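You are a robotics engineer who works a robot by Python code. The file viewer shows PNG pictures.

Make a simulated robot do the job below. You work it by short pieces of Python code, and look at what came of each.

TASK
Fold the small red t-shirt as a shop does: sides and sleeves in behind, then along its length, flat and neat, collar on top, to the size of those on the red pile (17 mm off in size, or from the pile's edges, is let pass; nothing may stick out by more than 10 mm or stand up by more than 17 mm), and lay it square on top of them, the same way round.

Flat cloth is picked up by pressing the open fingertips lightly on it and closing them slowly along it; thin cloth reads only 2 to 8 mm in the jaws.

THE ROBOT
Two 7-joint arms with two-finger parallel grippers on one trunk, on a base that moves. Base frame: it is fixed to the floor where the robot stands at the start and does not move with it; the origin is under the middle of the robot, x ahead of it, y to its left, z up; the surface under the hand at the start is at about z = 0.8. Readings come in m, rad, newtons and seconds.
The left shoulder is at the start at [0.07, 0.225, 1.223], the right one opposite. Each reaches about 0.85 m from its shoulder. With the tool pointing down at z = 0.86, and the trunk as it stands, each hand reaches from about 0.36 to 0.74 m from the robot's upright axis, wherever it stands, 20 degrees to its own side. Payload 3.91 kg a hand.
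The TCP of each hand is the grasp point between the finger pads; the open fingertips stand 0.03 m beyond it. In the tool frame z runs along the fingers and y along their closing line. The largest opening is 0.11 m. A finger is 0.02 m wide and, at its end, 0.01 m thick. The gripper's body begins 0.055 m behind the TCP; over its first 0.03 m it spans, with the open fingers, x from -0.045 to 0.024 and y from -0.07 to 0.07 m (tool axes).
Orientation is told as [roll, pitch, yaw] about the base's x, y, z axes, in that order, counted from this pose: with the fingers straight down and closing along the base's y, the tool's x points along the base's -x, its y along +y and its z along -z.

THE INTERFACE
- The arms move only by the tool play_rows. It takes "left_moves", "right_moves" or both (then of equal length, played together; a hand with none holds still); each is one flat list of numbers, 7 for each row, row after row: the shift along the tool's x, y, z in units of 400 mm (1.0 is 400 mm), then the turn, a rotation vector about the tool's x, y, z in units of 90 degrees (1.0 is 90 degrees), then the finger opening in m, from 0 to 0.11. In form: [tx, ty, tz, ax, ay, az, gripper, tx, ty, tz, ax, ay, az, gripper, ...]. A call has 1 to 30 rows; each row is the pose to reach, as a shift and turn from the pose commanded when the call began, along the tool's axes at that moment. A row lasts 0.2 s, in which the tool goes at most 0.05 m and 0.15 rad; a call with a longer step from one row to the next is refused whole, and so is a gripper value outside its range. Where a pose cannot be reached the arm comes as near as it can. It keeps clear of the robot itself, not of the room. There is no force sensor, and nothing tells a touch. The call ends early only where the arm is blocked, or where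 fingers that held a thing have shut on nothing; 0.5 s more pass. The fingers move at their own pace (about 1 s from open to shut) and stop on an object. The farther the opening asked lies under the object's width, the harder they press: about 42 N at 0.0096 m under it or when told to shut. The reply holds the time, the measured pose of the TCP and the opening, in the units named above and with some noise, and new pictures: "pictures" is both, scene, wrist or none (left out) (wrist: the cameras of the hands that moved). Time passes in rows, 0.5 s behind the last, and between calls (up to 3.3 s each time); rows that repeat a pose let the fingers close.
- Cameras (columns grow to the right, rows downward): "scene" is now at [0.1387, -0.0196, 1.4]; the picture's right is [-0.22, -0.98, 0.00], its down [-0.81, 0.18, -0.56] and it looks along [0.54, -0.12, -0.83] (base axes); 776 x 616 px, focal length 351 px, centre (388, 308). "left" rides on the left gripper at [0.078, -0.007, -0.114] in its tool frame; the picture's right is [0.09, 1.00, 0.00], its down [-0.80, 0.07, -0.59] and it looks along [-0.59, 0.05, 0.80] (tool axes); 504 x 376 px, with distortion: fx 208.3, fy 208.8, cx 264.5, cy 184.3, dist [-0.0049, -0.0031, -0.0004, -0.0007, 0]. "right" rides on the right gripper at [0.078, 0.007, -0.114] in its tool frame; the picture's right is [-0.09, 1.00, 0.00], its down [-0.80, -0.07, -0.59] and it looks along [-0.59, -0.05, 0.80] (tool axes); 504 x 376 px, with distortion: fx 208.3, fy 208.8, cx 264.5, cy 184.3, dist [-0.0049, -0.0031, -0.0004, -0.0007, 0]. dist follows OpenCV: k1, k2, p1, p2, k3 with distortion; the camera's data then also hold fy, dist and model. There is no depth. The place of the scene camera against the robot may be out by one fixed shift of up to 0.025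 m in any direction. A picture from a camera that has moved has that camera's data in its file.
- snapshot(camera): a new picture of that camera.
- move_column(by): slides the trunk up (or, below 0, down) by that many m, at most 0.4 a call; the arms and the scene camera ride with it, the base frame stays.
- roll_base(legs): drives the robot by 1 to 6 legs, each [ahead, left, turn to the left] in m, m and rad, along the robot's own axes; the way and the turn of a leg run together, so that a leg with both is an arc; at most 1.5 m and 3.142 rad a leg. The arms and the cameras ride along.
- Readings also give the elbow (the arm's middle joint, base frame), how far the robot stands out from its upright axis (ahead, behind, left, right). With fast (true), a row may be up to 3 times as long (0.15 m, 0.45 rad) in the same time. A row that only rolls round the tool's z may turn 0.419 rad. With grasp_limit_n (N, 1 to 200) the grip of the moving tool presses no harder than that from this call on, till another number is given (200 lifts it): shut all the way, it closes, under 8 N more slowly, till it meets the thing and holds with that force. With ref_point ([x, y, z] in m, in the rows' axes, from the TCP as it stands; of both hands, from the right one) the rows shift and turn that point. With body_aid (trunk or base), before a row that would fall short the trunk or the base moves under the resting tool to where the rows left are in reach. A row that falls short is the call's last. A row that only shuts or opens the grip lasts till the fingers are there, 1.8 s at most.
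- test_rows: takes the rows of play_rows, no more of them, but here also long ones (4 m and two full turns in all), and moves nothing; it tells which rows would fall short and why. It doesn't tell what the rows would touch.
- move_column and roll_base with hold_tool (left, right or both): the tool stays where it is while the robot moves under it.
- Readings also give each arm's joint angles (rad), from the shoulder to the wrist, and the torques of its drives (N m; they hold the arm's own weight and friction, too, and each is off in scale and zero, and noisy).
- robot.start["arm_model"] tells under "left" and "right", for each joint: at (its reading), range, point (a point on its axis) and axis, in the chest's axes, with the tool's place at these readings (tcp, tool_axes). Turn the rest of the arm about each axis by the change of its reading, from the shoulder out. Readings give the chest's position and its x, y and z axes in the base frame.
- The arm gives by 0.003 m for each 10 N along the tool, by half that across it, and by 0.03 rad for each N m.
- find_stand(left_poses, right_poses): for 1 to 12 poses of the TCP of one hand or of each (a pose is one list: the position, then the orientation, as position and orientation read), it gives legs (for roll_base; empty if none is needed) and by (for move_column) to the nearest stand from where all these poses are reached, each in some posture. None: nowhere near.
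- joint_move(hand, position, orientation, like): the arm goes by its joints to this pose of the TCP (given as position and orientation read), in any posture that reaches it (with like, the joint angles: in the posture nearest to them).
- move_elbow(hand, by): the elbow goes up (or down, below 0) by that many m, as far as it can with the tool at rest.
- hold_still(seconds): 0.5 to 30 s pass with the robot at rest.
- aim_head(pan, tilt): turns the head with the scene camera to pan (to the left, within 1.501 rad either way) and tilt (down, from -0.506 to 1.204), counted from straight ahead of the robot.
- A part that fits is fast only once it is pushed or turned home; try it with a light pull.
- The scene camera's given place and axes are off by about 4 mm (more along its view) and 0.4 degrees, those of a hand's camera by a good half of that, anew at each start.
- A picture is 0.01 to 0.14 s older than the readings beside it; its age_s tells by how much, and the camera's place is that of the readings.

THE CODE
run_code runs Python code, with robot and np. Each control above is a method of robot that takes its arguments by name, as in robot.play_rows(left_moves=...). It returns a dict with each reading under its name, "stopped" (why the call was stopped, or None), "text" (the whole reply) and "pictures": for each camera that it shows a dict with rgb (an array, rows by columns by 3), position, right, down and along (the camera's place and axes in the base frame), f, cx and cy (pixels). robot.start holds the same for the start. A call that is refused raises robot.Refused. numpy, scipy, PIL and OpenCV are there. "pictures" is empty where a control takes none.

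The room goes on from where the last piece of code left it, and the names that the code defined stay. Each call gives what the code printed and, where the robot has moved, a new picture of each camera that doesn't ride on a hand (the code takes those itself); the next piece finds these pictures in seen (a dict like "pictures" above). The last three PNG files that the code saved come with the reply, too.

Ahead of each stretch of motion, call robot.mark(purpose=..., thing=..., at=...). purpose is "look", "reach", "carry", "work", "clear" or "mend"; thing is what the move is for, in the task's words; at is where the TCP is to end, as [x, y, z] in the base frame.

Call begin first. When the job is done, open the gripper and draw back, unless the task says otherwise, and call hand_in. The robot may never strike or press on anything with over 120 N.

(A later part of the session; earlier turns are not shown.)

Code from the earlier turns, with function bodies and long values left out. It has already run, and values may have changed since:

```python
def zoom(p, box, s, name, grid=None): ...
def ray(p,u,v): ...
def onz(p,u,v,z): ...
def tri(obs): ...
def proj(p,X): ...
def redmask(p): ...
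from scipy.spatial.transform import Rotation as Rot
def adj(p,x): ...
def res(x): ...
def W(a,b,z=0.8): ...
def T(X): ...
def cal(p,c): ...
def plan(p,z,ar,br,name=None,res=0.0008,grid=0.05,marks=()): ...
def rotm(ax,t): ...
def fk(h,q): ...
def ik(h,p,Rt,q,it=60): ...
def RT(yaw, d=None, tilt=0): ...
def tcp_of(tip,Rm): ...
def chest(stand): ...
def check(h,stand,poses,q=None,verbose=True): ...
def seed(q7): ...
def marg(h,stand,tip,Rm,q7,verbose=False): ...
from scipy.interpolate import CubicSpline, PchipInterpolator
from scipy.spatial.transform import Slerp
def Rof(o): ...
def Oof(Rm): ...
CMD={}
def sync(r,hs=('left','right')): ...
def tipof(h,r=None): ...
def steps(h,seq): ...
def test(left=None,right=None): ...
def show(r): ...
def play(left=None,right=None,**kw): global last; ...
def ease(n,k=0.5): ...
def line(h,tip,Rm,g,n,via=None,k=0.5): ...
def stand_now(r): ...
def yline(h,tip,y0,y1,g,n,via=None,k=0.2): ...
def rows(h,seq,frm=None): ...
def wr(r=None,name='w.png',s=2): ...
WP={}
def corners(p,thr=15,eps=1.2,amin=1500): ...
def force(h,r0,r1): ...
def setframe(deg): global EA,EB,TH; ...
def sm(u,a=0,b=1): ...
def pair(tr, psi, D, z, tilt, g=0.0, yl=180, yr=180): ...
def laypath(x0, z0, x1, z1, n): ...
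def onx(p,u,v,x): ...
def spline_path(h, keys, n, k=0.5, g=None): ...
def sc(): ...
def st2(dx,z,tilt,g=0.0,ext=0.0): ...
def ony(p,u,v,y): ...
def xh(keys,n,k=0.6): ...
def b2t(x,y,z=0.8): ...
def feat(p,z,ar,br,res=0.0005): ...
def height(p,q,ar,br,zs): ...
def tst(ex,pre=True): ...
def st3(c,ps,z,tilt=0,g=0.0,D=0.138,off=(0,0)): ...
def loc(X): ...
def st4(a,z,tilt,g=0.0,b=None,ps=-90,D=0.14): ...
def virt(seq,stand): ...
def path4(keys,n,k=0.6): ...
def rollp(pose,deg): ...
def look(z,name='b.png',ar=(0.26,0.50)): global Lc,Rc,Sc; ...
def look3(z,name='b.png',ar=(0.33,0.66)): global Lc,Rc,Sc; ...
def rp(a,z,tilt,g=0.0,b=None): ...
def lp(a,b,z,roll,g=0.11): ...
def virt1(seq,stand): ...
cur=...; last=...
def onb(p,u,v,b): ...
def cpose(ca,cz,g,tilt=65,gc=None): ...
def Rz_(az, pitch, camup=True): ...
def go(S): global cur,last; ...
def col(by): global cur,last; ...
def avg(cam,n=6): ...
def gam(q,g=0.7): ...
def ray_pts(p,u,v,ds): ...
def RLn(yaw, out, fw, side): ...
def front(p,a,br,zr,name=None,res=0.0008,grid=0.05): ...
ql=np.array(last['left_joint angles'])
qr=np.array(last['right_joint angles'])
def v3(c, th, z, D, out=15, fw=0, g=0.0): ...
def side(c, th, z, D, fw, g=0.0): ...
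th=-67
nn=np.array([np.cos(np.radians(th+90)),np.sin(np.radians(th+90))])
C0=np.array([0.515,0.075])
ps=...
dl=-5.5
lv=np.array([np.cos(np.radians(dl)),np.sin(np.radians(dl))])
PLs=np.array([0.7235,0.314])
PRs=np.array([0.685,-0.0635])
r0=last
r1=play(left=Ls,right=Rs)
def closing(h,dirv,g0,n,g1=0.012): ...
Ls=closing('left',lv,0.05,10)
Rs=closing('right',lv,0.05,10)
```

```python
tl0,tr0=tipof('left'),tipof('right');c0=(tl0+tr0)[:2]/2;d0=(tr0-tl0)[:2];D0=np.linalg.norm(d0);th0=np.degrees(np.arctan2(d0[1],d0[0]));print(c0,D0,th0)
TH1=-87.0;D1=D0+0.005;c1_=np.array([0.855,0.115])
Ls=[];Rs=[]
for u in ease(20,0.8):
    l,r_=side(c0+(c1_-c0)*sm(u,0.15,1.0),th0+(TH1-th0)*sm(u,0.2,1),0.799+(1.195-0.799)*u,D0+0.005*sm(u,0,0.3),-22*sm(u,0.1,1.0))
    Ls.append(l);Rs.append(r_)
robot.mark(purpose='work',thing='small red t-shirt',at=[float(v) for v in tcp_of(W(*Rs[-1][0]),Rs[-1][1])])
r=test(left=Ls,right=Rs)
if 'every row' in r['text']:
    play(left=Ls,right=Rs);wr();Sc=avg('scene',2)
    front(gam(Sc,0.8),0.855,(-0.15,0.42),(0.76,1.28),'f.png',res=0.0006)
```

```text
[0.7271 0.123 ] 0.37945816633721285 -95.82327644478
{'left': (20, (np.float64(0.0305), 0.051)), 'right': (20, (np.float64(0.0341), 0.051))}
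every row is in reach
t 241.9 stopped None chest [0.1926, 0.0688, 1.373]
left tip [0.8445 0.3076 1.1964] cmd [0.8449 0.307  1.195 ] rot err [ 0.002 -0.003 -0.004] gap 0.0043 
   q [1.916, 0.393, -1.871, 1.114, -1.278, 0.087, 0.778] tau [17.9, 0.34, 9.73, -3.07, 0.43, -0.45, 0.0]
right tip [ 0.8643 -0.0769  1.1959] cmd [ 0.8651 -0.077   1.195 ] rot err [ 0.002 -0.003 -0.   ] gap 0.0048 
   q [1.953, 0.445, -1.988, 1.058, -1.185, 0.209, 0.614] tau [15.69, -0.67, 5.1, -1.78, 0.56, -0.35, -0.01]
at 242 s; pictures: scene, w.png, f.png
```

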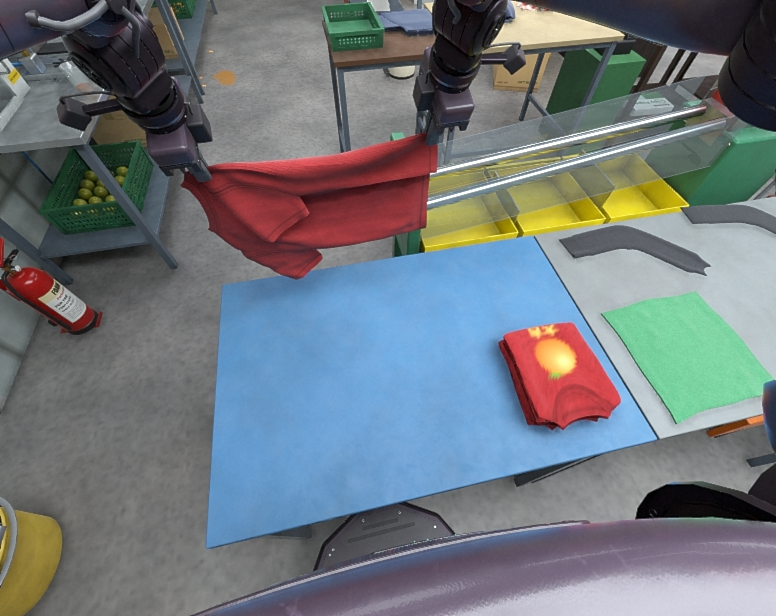

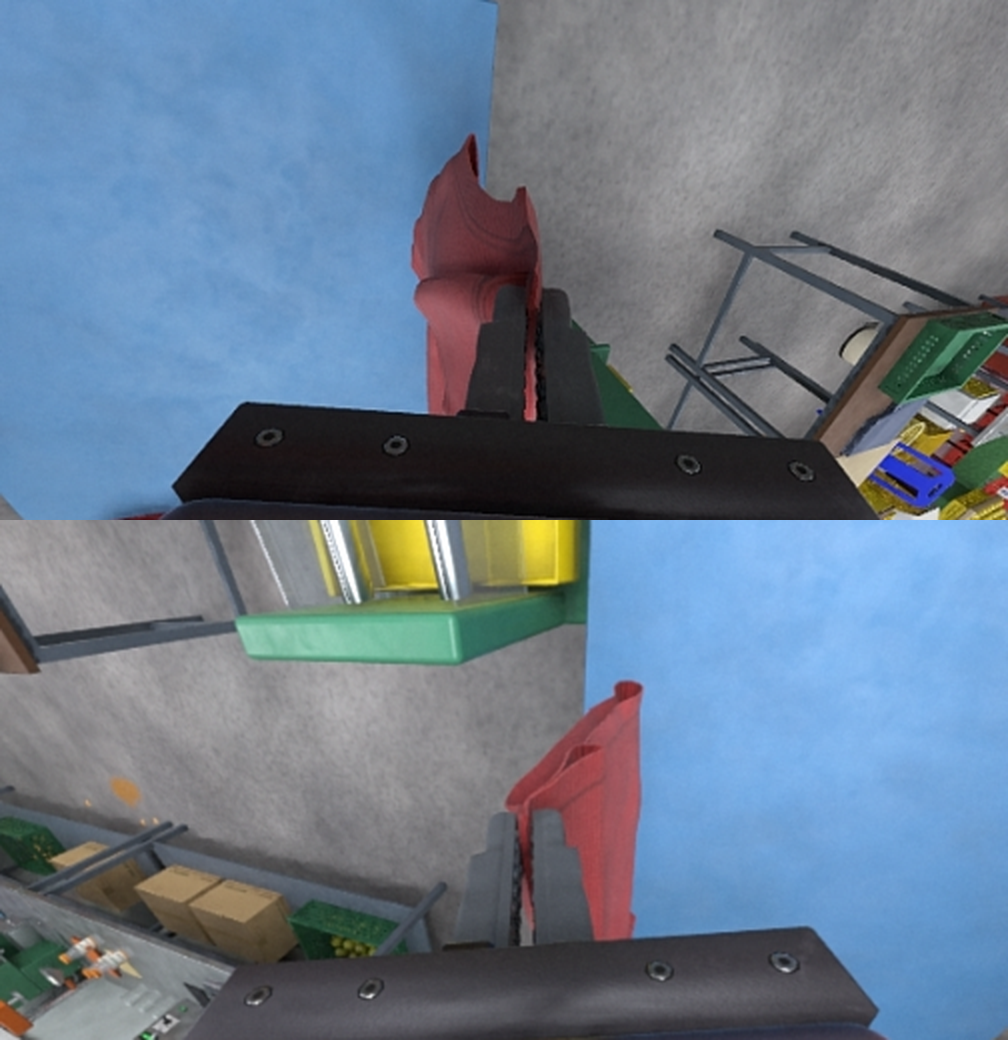

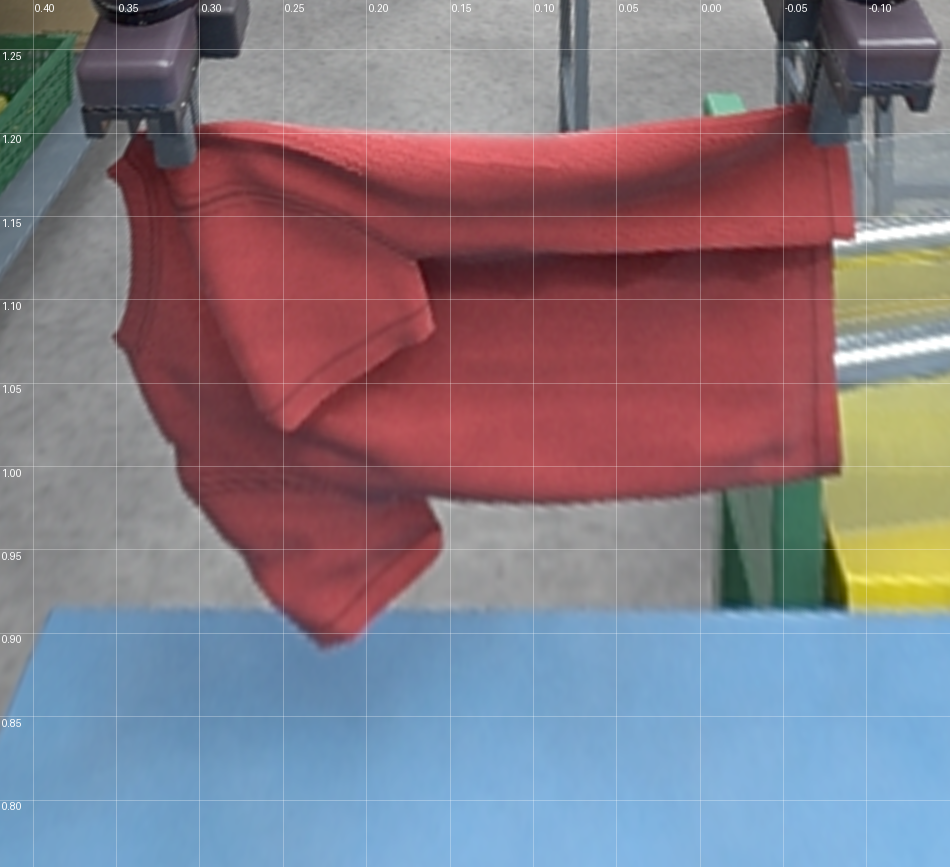

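```python
Sc=avg('scene',3);Rc=avg('right',3);Lc=avg('left',3)
zoom(gam(Sc,0.8),(170,120,450,290),4,'z.png',grid=10);zoom(gam(Rc,0.8),(220,60,350,220),6,'r.png',grid=10);zoom(gam(Lc,0.8),(180,50,310,210),6,'l.png',grid=10)
x,e=tri([(Rc,314,83),(Sc,426,227)]);print(T(x).round(3),e)
```

```text
[ 0.866 -0.088  0.986] [0.0022, 0.0022]
at 242 s; pictures: z.png, r.png, l.png
```

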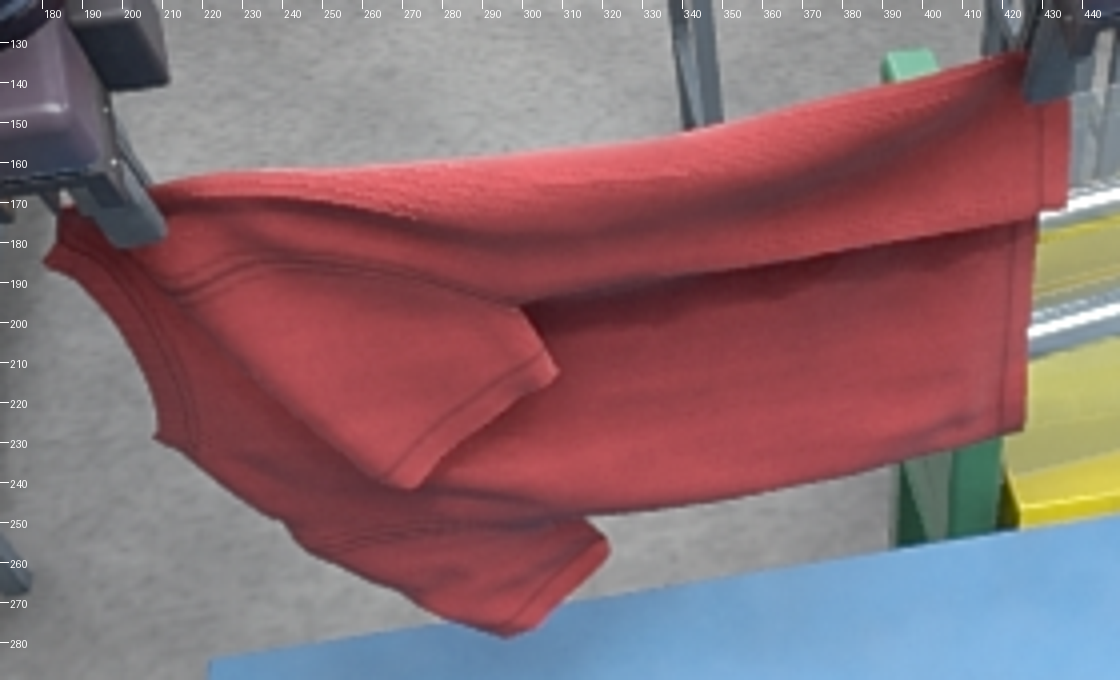

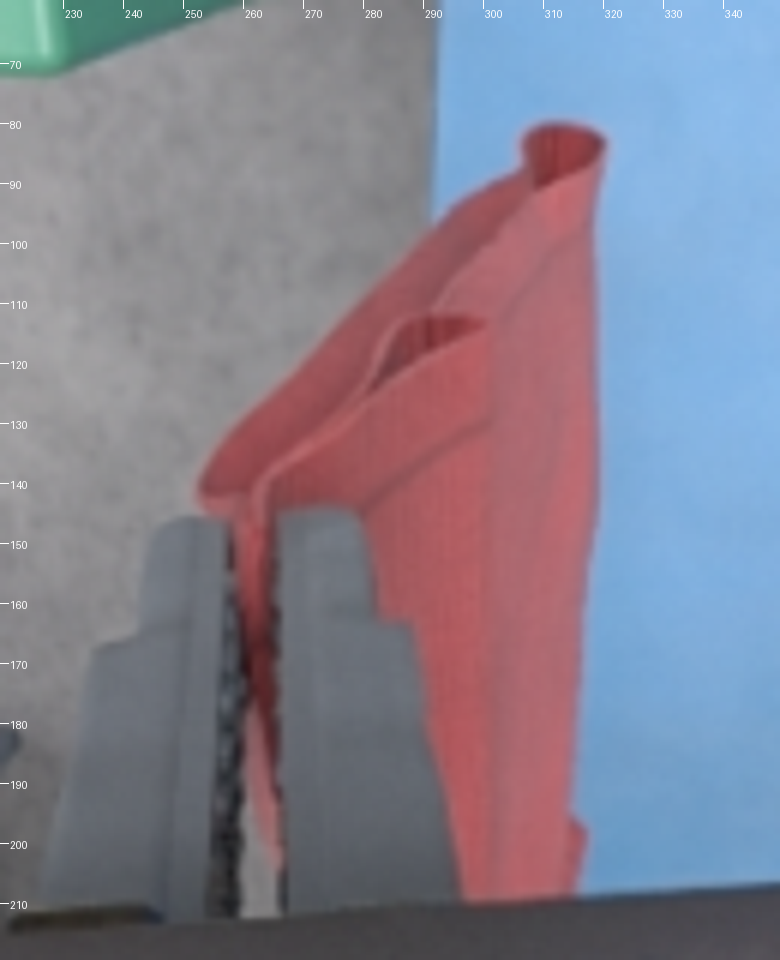

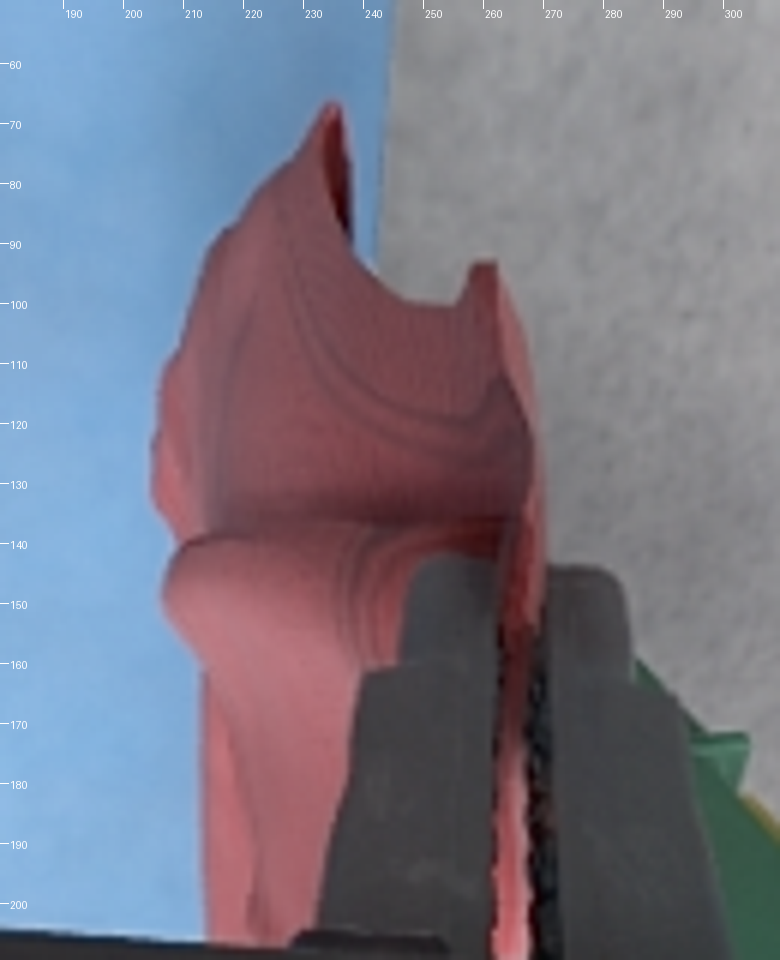

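```python
K=[(0.855,1.195),(0.845,1.145),(0.79,1.088),(0.69,0.985),(0.607,0.886),(0.535,0.831),(0.505,0.815),(0.485,0.811)]
P=xh(K,24,k=0.6);nn=np.array([np.cos(np.radians(TH1+90)),np.sin(np.radians(TH1+90))]);D2=D1+0.003
Ls=[];Rs=[]
for i,(a,z) in enumerate(P):
    l,r_=side(c1_+nn*(a-0.855)/nn[0],TH1,z,D1+0.003*sm(i,0,4),-22-8*sm(i,0,10));Ls.append(l);Rs.append(r_)
robot.mark(purpose='work',thing='small red t-shirt',at=[float(v) for v in tcp_of(W(*Rs[-1][0]),Rs[-1][1])])
r=test(left=Ls,right=Rs)
if 'every row' in r['text']:
    play(left=Ls,right=Rs);wr();Sc=avg('scene',2)
    plan(gam(Sc,0.8),0.805,(0.40,0.95),(-0.2,0.42),'b.png',res=0.0006)
```

```text
{'left': (24, (np.float64(0.0307), 0.021)), 'right': (24, (np.float64(0.0307), 0.021))}
every row is in reach
t 248.3 stopped None chest [0.1888, 0.0698, 1.3732]
left tip [0.4743 0.2887 0.8116] cmd [0.4749 0.2891 0.811 ] rot err [ 0.003  0.003 -0.002] gap 0.0043 
   q [1.03, 0.733, -2.323, 1.957, 0.079, -1.112, 0.499] tau [7.56, 2.52, 5.17, 8.07, 0.49, -0.37, 0.01]
right tip [ 0.4958 -0.0983  0.8118] cmd [ 0.4951 -0.0979  0.811 ] rot err [-0.003  0.003  0.002] gap 0.0048 
   q [0.883, 1.068, -2.154, 1.955, 0.243, -0.826, 0.049] tau [5.65, 4.93, 2.67, 3.88, 0.83, -0.08, -0.02]
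at 248 s; pictures: scene, w.png, b.png
```

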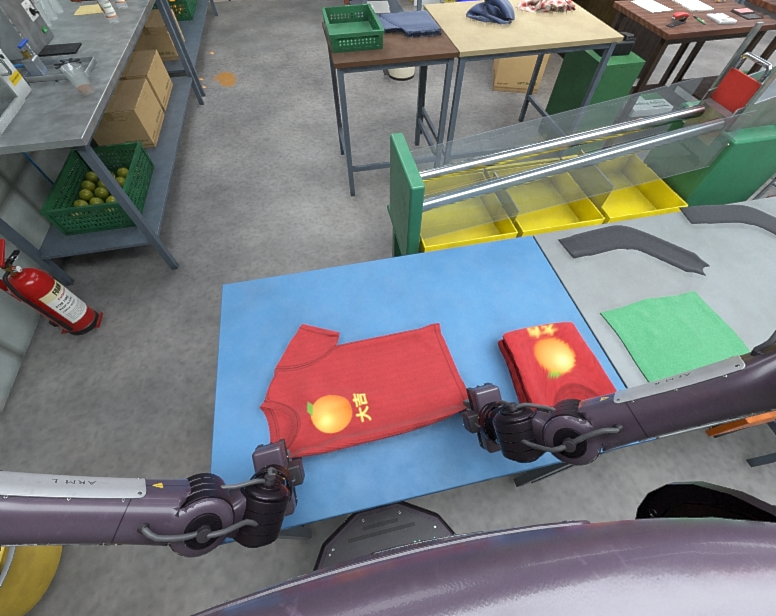

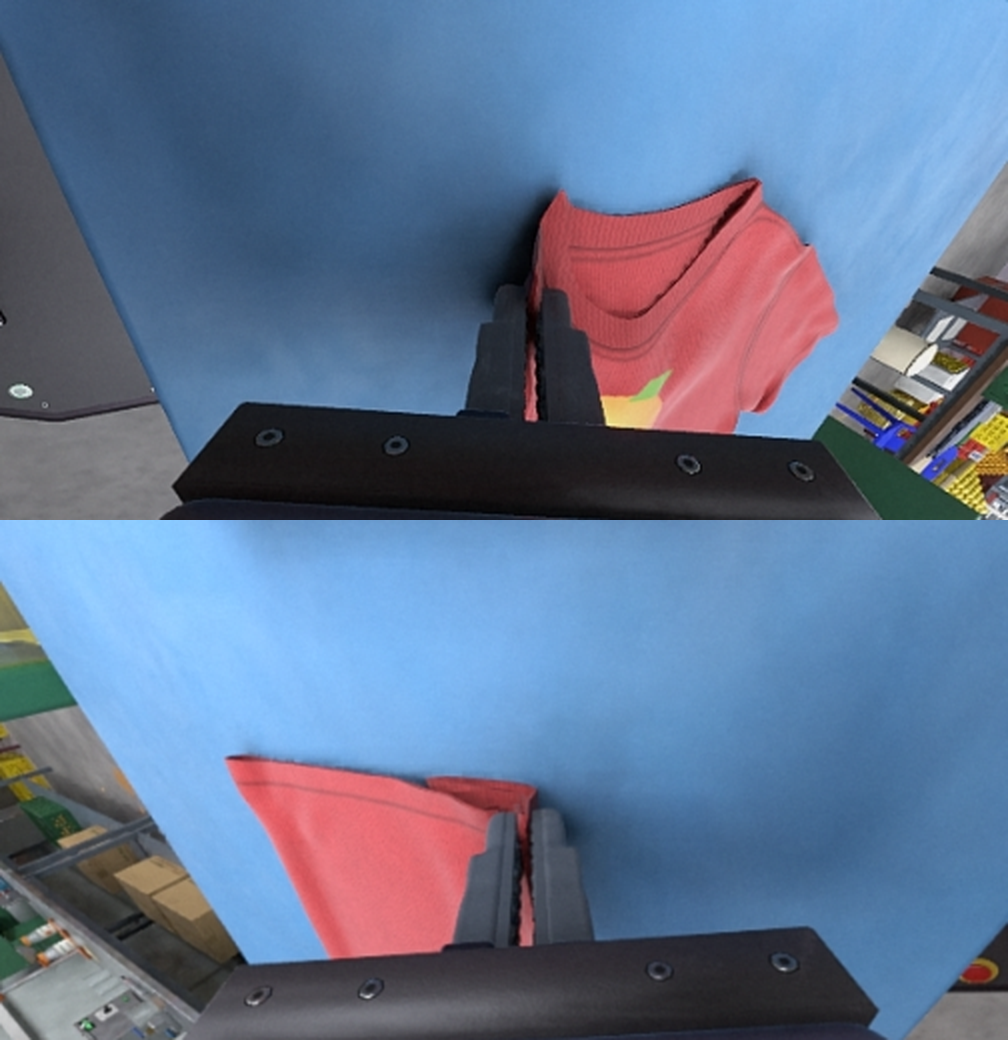

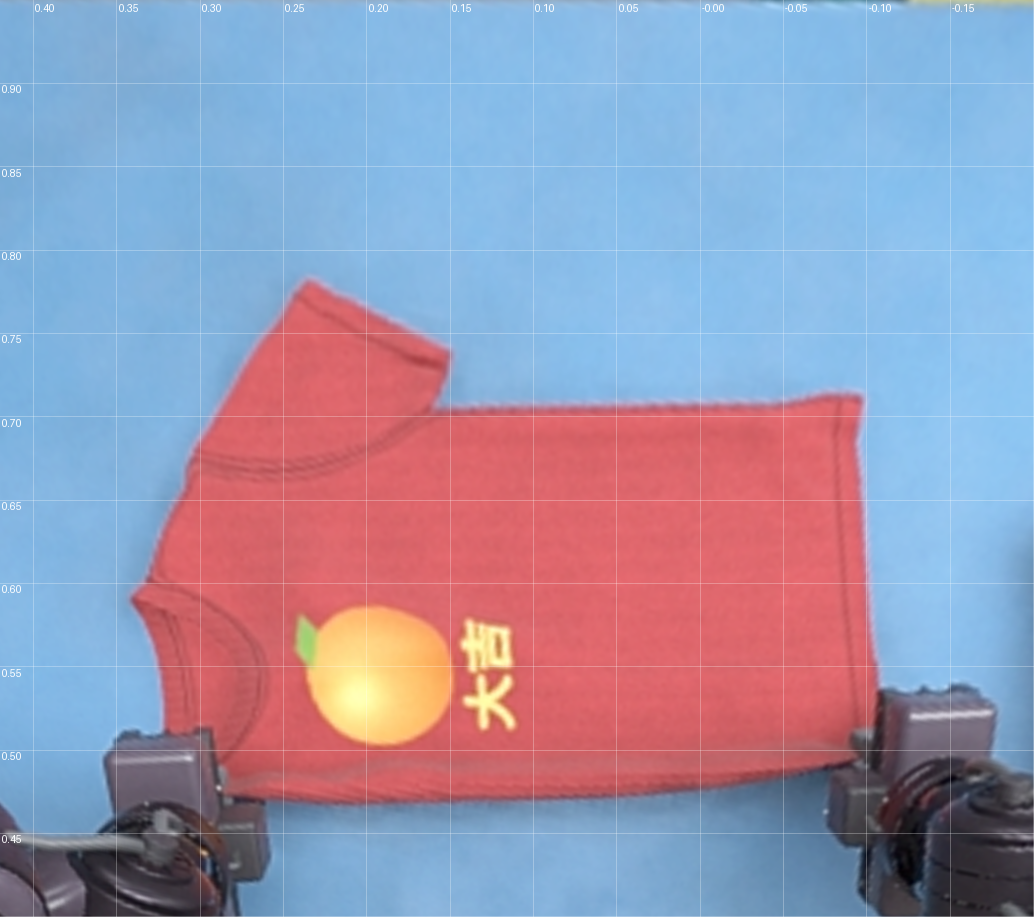

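```python
Ls=[];Rs=[];n3=np.r_[nn,0]
PLs=np.array([0.626,0.293]);PRs=np.array([0.648,-0.080])
for h,S_,P_,yaw in(('left',Ls,PLs,TH1),('right',Rs,PRs,TH1+180)):
    t=tipof(h);R_=CMD[h][1]
    S_+=[(t-0.0015*n3+[0,0,0.001],R_,0.018),(t-0.003*n3+[0,0,0.002],R_,0.018),(t-0.005*n3+[0,0,0.003],R_,0.018),(t-0.012*n3+[0,0,0.006],R_,0.018),(t-0.022*n3+[0,0,0.011],RT(yaw,TH1+90,-27),0.018),(t-0.033*n3+[0,0,0.02],RT(yaw,TH1+90,-23),0.018)]
    K=[S_[-1],(t-0.04*n3+[0,0,0.045],RT(yaw,TH1+90,-15),0.03),(t+0.02*n3+[0,0,0.085],RT(yaw,TH1+90,-5),0.05),(np.r_[P_,0.885],RT(yaw),0.05)]
    tp=np.array([k[0] for k in K]);s=np.r_[0,np.cumsum(np.linalg.norm(np.diff(tp,axis=0),axis=1))];s/=s[-1];u=np.clip(ease(11,0.4),0,1)
    tt=PchipInterpolator(s,tp)(u);RR_=Slerp(s,Rot.from_matrix([k[1] for k in K]))(u).as_matrix()
    S_+=[(tt[i],RR_[i],0.018 if i<1 else 0.05) for i in range(11)]
robot.mark(purpose='reach',thing='small red t-shirt',at=[float(v) for v in W(*PRs,0.829)])
r=test(left=Ls,right=Rs)
if 'every row' in r['text']:
    play(left=Ls,right=Rs)
    r=robot.move_column(by=-0.16,hold_tool='both');last=r;print(r['stopped']);cur=stand_now(r);show(r);sync(r)
    Sc=avg('scene',3);Lc=avg('left',3);Rc=avg('right',3)
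    plan(gam(Sc,0.8),0.805,(0.42,0.82),(-0.17,0.40),'b.png',res=0.0005)
    plan(gam(Lc,0.8),0.804,(0.43,0.80),(0.15,0.40),'l.png',res=0.0003,grid=0.02)
    plan(gam(Rc,0.8),0.804,(0.43,0.80),(-0.15,0.10),'r.png',res=0.0003,grid=0.02)
```

```text
{'left': (17, (np.float64(0.0299), 0.078)), 'right': (17, (np.float64(0.0303), 0.078))}
every row is in reach
t 252.6 stopped None chest [0.191, 0.0693, 1.3736]
left tip [0.6248 0.2934 0.8855] cmd [0.626 0.293 0.885] rot err [ 0.003  0.003 -0.004] gap 0.0502 
   q [1.114, 0.588, -1.536, 1.435, -1.29, -0.342, 0.831] tau [13.82, 0.8, 9.79, 4.03, 0.09, -0.01, -0.06]
right tip [ 0.6484 -0.0804  0.8859] cmd [ 0.648 -0.08   0.885] rot err [-0.003 -0.002 -0.001] gap 0.0498 
   q [1.239, 0.684, -1.71, 1.407, -1.178, -0.202, 0.66] tau [12.18, 0.97, 5.35, 1.4, 0.03, 0.02, -0.05]
None
t 255.5 stopped None chest [0.1906, 0.0695, 1.2146]
left tip [0.6255 0.293  0.8864] cmd [0.626 0.293 0.885] rot err [ 0.001  0.004 -0.004] gap 0.0502 
   q [1.576, 0.665, -1.681, 1.723, -1.464, -0.014, 1.098] tau [14.08, -0.02, 11.15, 0.66, 0.1, -0.16, -0.04]
right tip [ 0.6481 -0.0804  0.886 ] cmd [ 0.648 -0.08   0.885] rot err [-0.003 -0.002 -0.001] gap 0.0498 
   q [1.576, 0.785, -1.681, 1.667, -1.461, -0.014, 0.84] tau [11.8, -0.72, 6.03, 0.51, 0.07, -0.14, -0.05]
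at 256 s; pictures: scene, b.png, l.png, r.png
```

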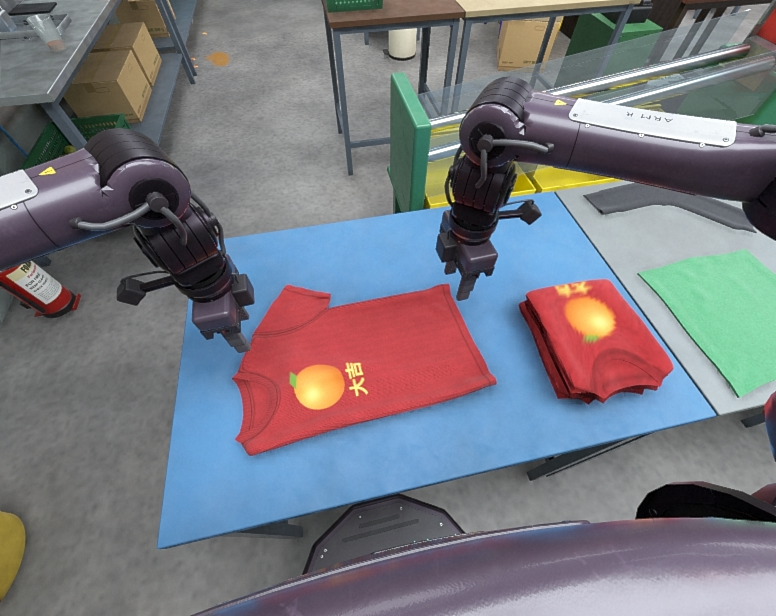

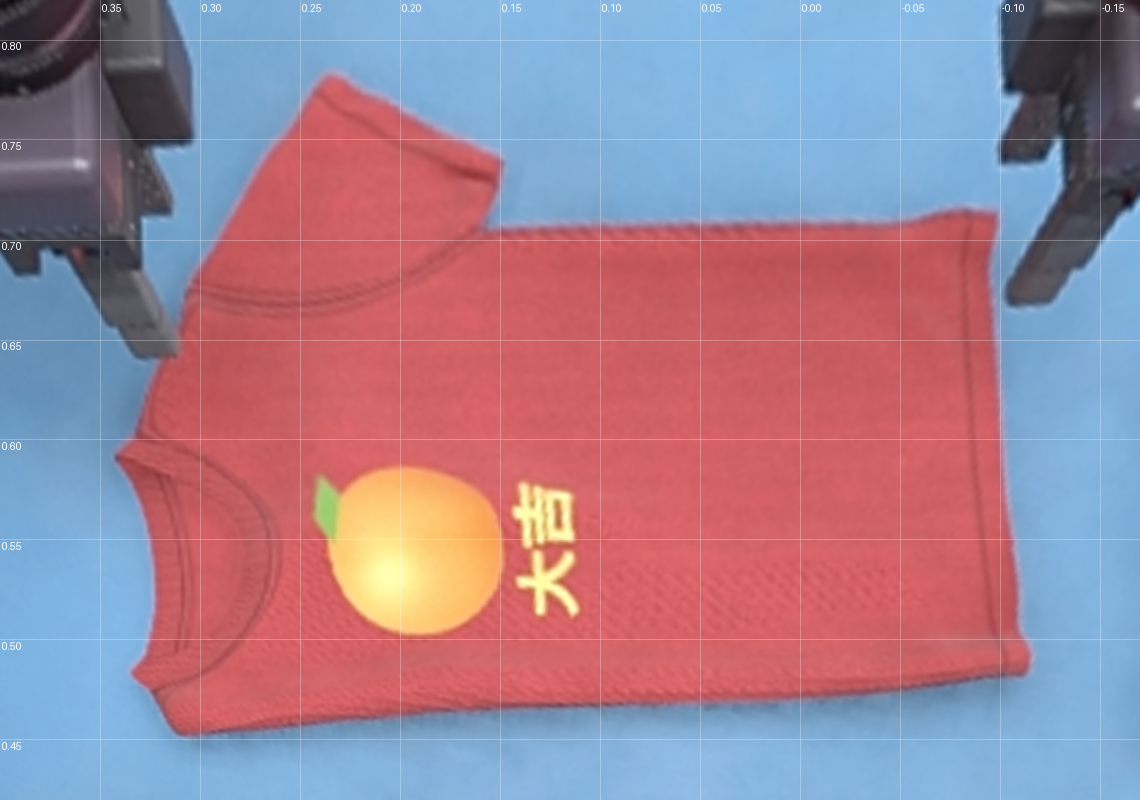

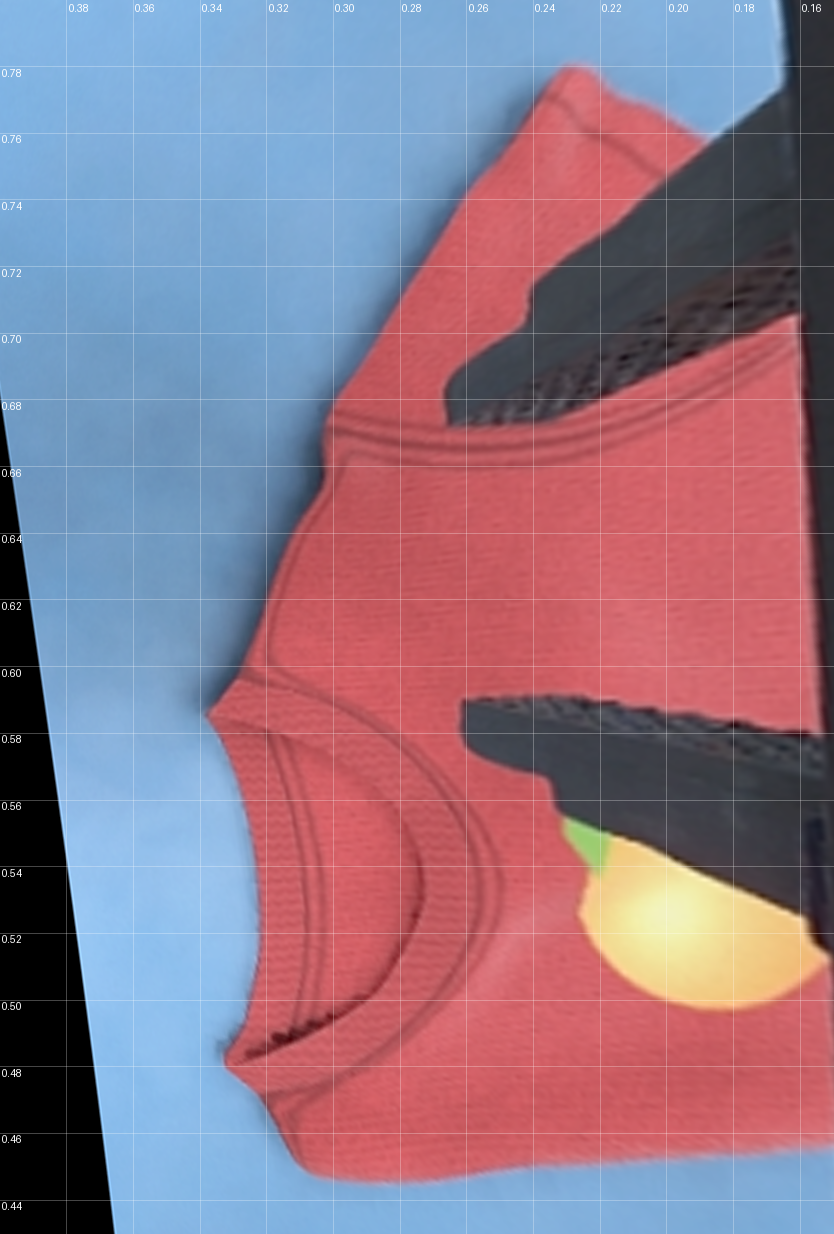

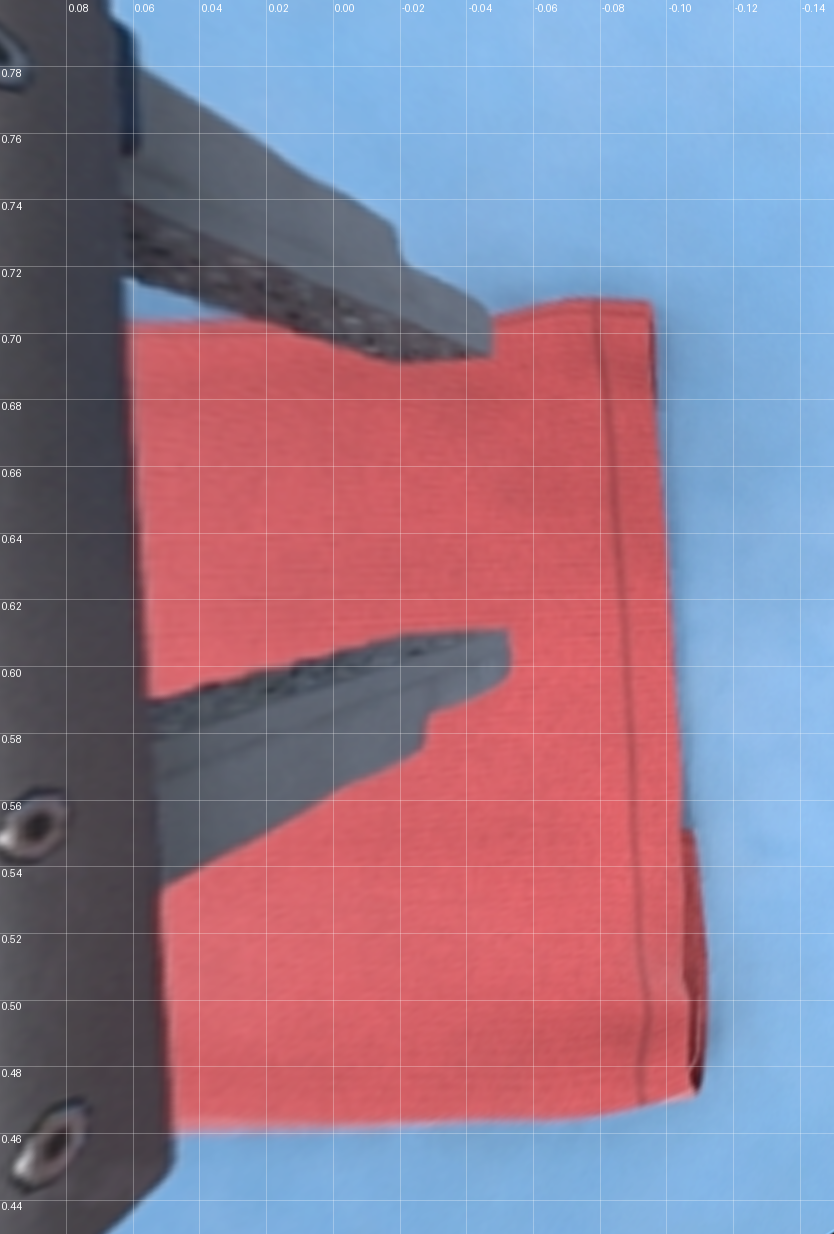

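```python
PL2=np.array([0.623,0.295]);PR2=np.array([0.648,-0.084]);C2=(PL2+PR2)/2;d=PR2-PL2;DD=np.linalg.norm(d);TH2=np.degrees(np.arctan2(d[1],d[0]));n2=np.array([-d[1],d[0]])/DD;print(TH2,DD,n2)
def s2(dx,z,fw,g=0.0,ext=0.0): return side(C2+n2*dx,TH2,z,DD+ext,fw,g)
r0=last;a_,b_=s2(0,0.799,0,0.05)
Ls=line('left',a_[0],a_[1],0.05,7,via=np.r_[PL2,0.825],k=1.0);Rs=line('right',b_[0],b_[1],0.05,7,via=np.r_[PR2,0.825],k=1.0)
ex=[s2(-0.0225,0.8,0),s2(-0.1,0.88,15),s2(-0.168,0.964,30),s2(-0.198,0.942,30),s2(-0.1,0.9,30),s2(-0.02,0.811,30),s2(0.015,0.83,20)]
ea,eb=map(list,zip(*ex))
t=test(left=Ls+ea,right=Rs+eb)
if 'every row' in t['text']:
    robot.mark(purpose='reach',thing='small red t-shirt',at=[float(v) for v in W(*PR2,0.829)])
    r=play(left=Ls,right=Rs)
    print({h:force(h,r0,r).round(1) for h in CMD})
    if all(tipof(h,r)[2]>0.8003 for h in CMD):
        robot.mark(purpose='work',thing='small red t-shirt: fold the second side and sleeve behind',at=[float(v) for v in W(*(PR2-0.0225*n2),0.829)])
        seq=[s2(-(0.05-g)/2,0.799,0,g) for g in np.arange(0.0465,0.0135,-0.0035)]+[s2(-0.020,0.799,0,0),s2(-0.0215,0.799,0,0),s2(-0.023,0.799,0,0),s2(-0.0235,0.7993,0,0)]
        a_,b_=map(list,zip(*seq));r=play(left=a_,right=b_)
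    wr();Sc=sc();plan(gam(Sc,0.8),0.805,(0.42,0.82),(-0.17,0.40),'b.png',res=0.0005)
```

```text
-86.22606230766462 0.3798236432872498 [0.9978 0.0658]
{'left': (14, (np.float64(0.1197), 0.262)), 'right': (14, (np.float64(0.1197), 0.262))}
every row is in reach
t 257.3 stopped None chest [0.1885, 0.0705, 1.2147]
left tip [0.6236 0.2955 0.8024] cmd [0.623 0.295 0.799] rot err [-0.001 -0.002  0.002] gap 0.0502 
   q [1.567, 0.604, -1.957, 1.649, -1.183, -0.037, 1.1] tau [10.62, -0.53, 6.74, 0.48, 0.28, -0.15, -0.01]
right tip [ 0.6483 -0.0834  0.8017] cmd [ 0.648 -0.084  0.799] rot err [ 0.002 -0.004  0.   ] gap 0.0498 
   q [1.566, 0.721, -1.957, 1.581, -1.176, -0.01, 0.803] tau [9.39, -0.82, 4.25, 0.42, 0.35, -0.05, 0.01]
{'left': array([-0.5,  0.4, 11.4]), 'right': array([-0.5, -0.9,  6.6])}
t 260.5 stopped None chest [0.1894, 0.0698, 1.2143]
left tip [0.6015 0.2928 0.8025] cmd [0.5996 0.2935 0.7993] rot err [ 0.001 -0.008  0.001] gap 0.0054 
   q [1.562, 0.639, -1.95, 1.749, -1.192, -0.084, 1.154] tau [10.18, 0.73, 6.38, 2.59, -0.1, 0.32, 0.07]
right tip [ 0.6262 -0.0848  0.8019] cmd [ 0.6246 -0.0855  0.7993] rot err [ 0.004 -0.011  0.004] gap 0.0032 
   q [1.564, 0.782, -1.95, 1.688, -1.178, -0.054, 0.838] tau [9.24, -0.73, 3.95, 1.35, -0.32, 0.24, 0.0]
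at 261 s; pictures: scene, w.png, b.png
```

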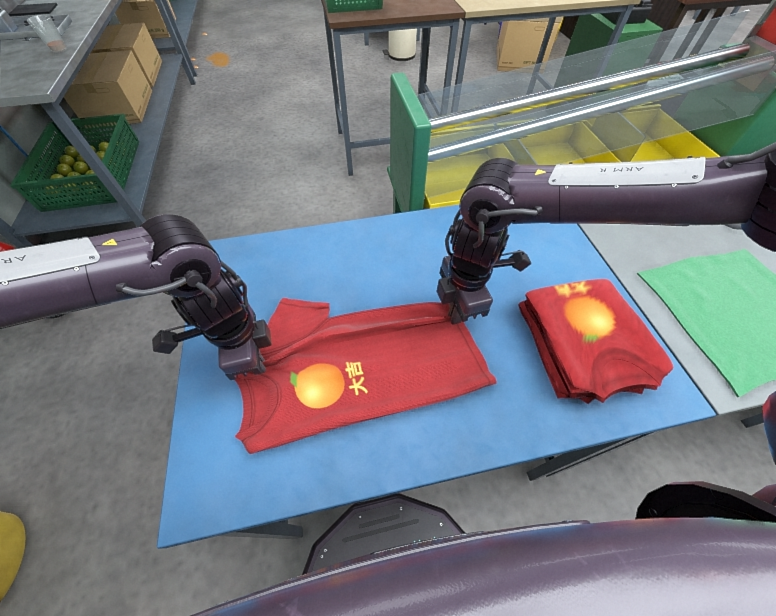

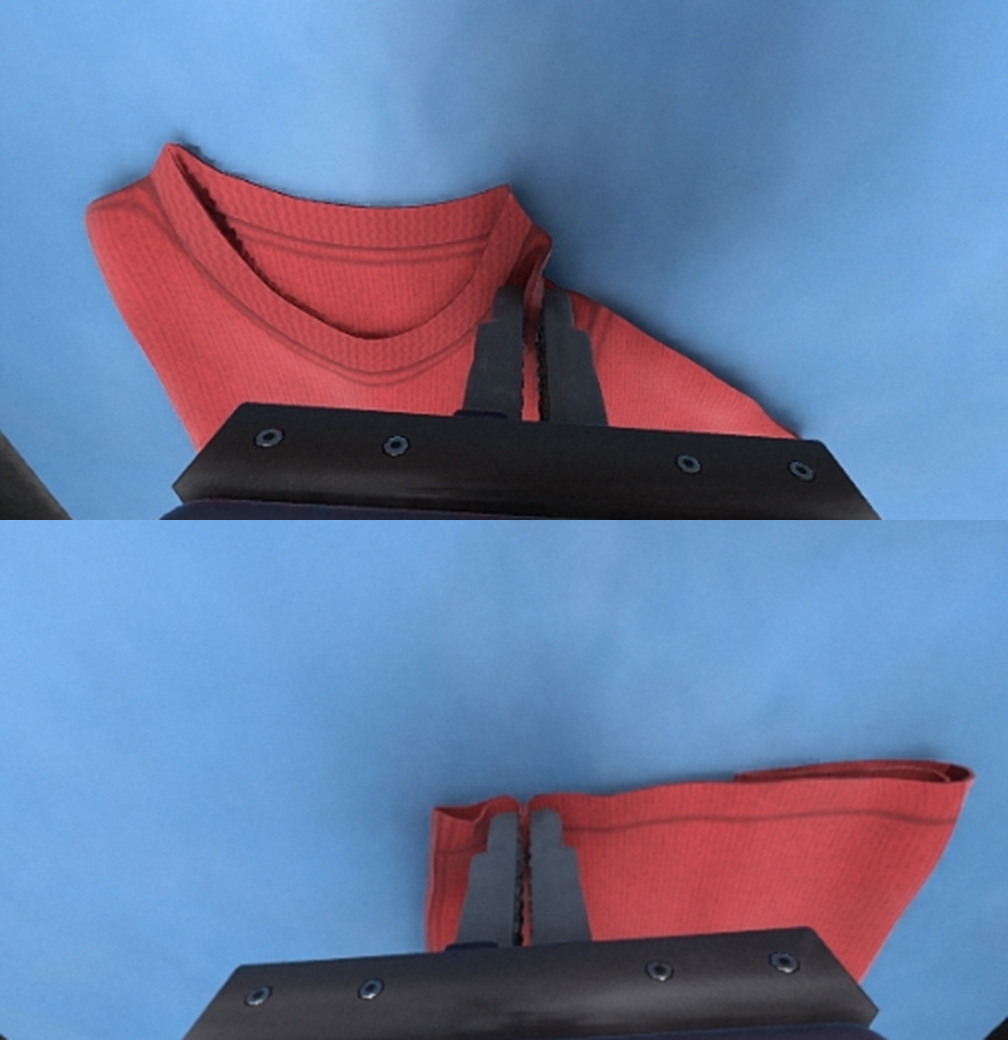

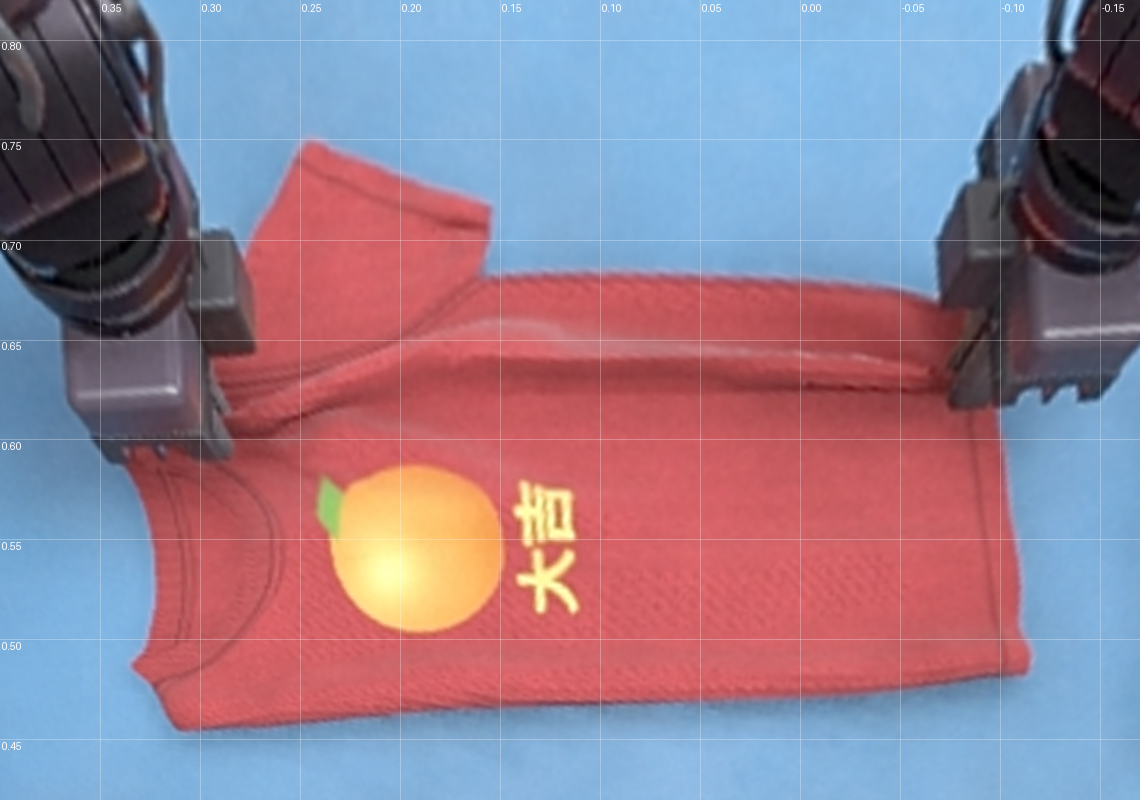

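```python
seq=[]
for u in ease(16,0.8):
    dx=-0.0235+(-0.168+0.0235)*u+0.004*np.sin(np.pi*u);z=0.7993+(0.964-0.7993)*u
    seq.append(s2(dx,z,30*sm(u,0.15,1.0),0,0.006*sm(u,0,0.3)))
a_,b_=map(list,zip(*seq))
t=test(left=a_,right=b_)
if 'every row' in t['text']:
    robot.mark(purpose="work",thing="small red t-shirt: fold the second side and sleeve behind",at=[float(v) for v in tcp_of(W(*s2(-0.02,0.811,30)[1][0]),s2(0,0,30)[1][1])])
    r=play(left=a_,right=b_)
    wr();Sc=sc();Lc=cal(WP['left'],'left');Rc=cal(WP['right'],'right');zoom(gam(Lc,0.8),(200,40,480,230),4,'l.png',20)
```

```text
{'left': (16, (np.float64(0.018), 0.083)), 'right': (16, (np.float64(0.018), 0.083))}
every row is in reach
t 264.2 stopped None chest [0.1898, 0.0697, 1.2143]
left tip [0.4554 0.2862 0.9627] cmd [0.4552 0.2869 0.964 ] rot err [-0.002 -0.008  0.004] gap 0.0036 
   q [2.105, 0.641, -2.152, 2.065, -1.267, 0.763, 1.36] tau [11.47, -0.82, 8.78, -1.05, -0.12, 0.5, 0.09]
right tip [ 0.4814 -0.0985  0.9635] cmd [ 0.4806 -0.0981  0.964 ] rot err [ 0.002  0.005 -0.001] gap 0.0032 
   q [2.238, 0.665, -2.393, 1.976, -1.346, 0.785, 0.96] tau [9.91, -2.89, 4.29, -0.84, -0.67, 0.36, 0.03]
at 265 s; pictures: scene, w.png, l.png
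```

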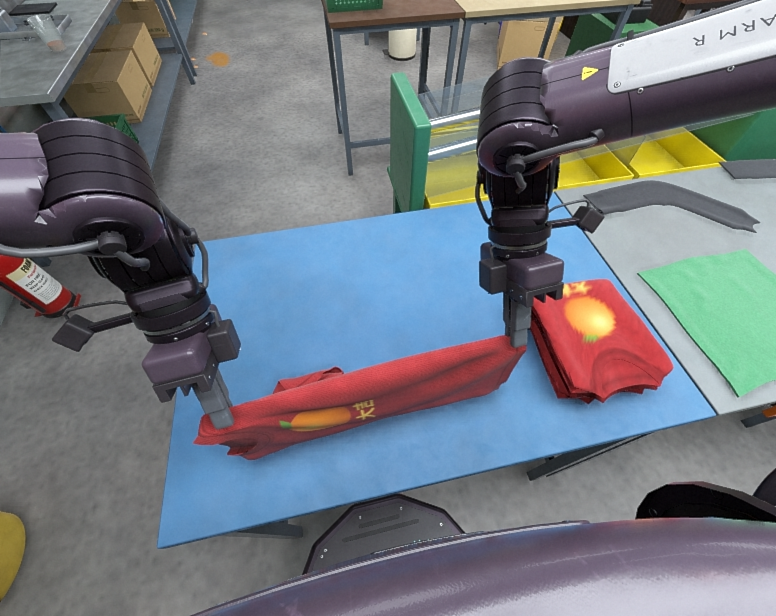

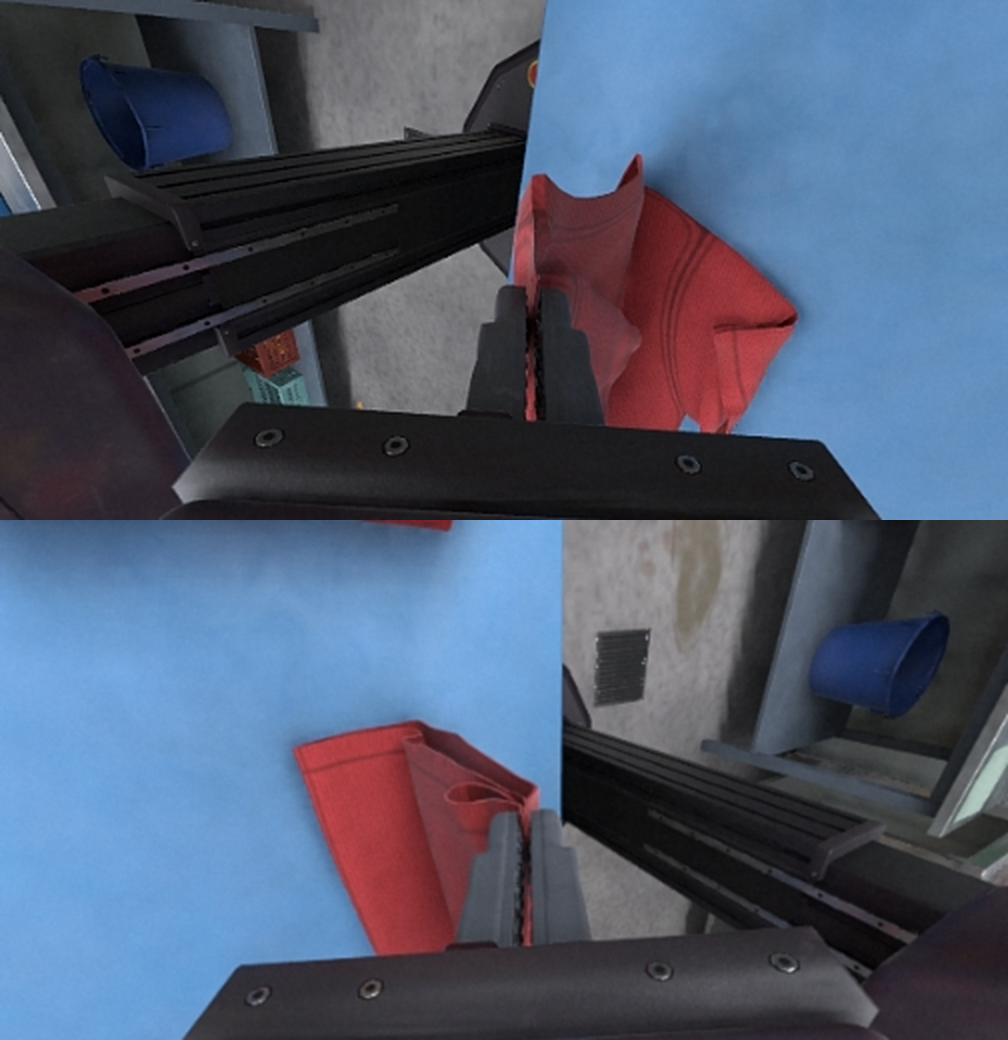

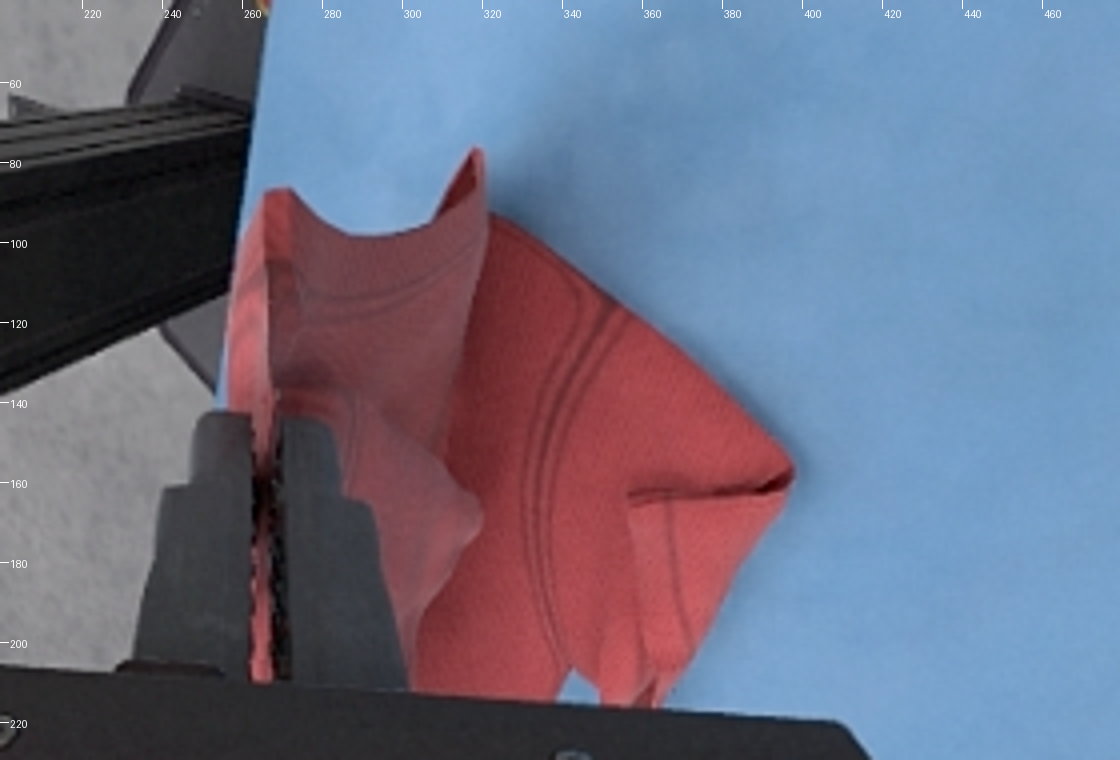

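```python
Sc=avg('scene',4);Lc=avg('left',4);Rc=avg('right',4)
zoom(gam(Sc,0.8),(250,345,380,430),9,'z.png',10);zoom(gam(Lc,0.8),(290,120,410,225),9,'l.png',10)
plan(gam(Lc,0.8),0.804,(0.43,0.68),(0.12,0.36),'b.png',res=0.0003,grid=0.02)
for b in(0.22,0.235,0.25): print(onb(Lc,320,168,b).round(3))
print('hem corner 2',T(onz(Rc,147,113,0.804)).round(3),'crease',T(onz(Rc,208,100,0.806)).round(3))
```

```text
[0.482 0.22  0.834]
[0.486 0.235 0.86 ]
[0.489 0.25  0.886]
hem corner 2 [ 0.548 -0.107  0.804] crease [ 0.473 -0.112  0.806]
at 267 s; pictures: z.png, l.png, b.png
```

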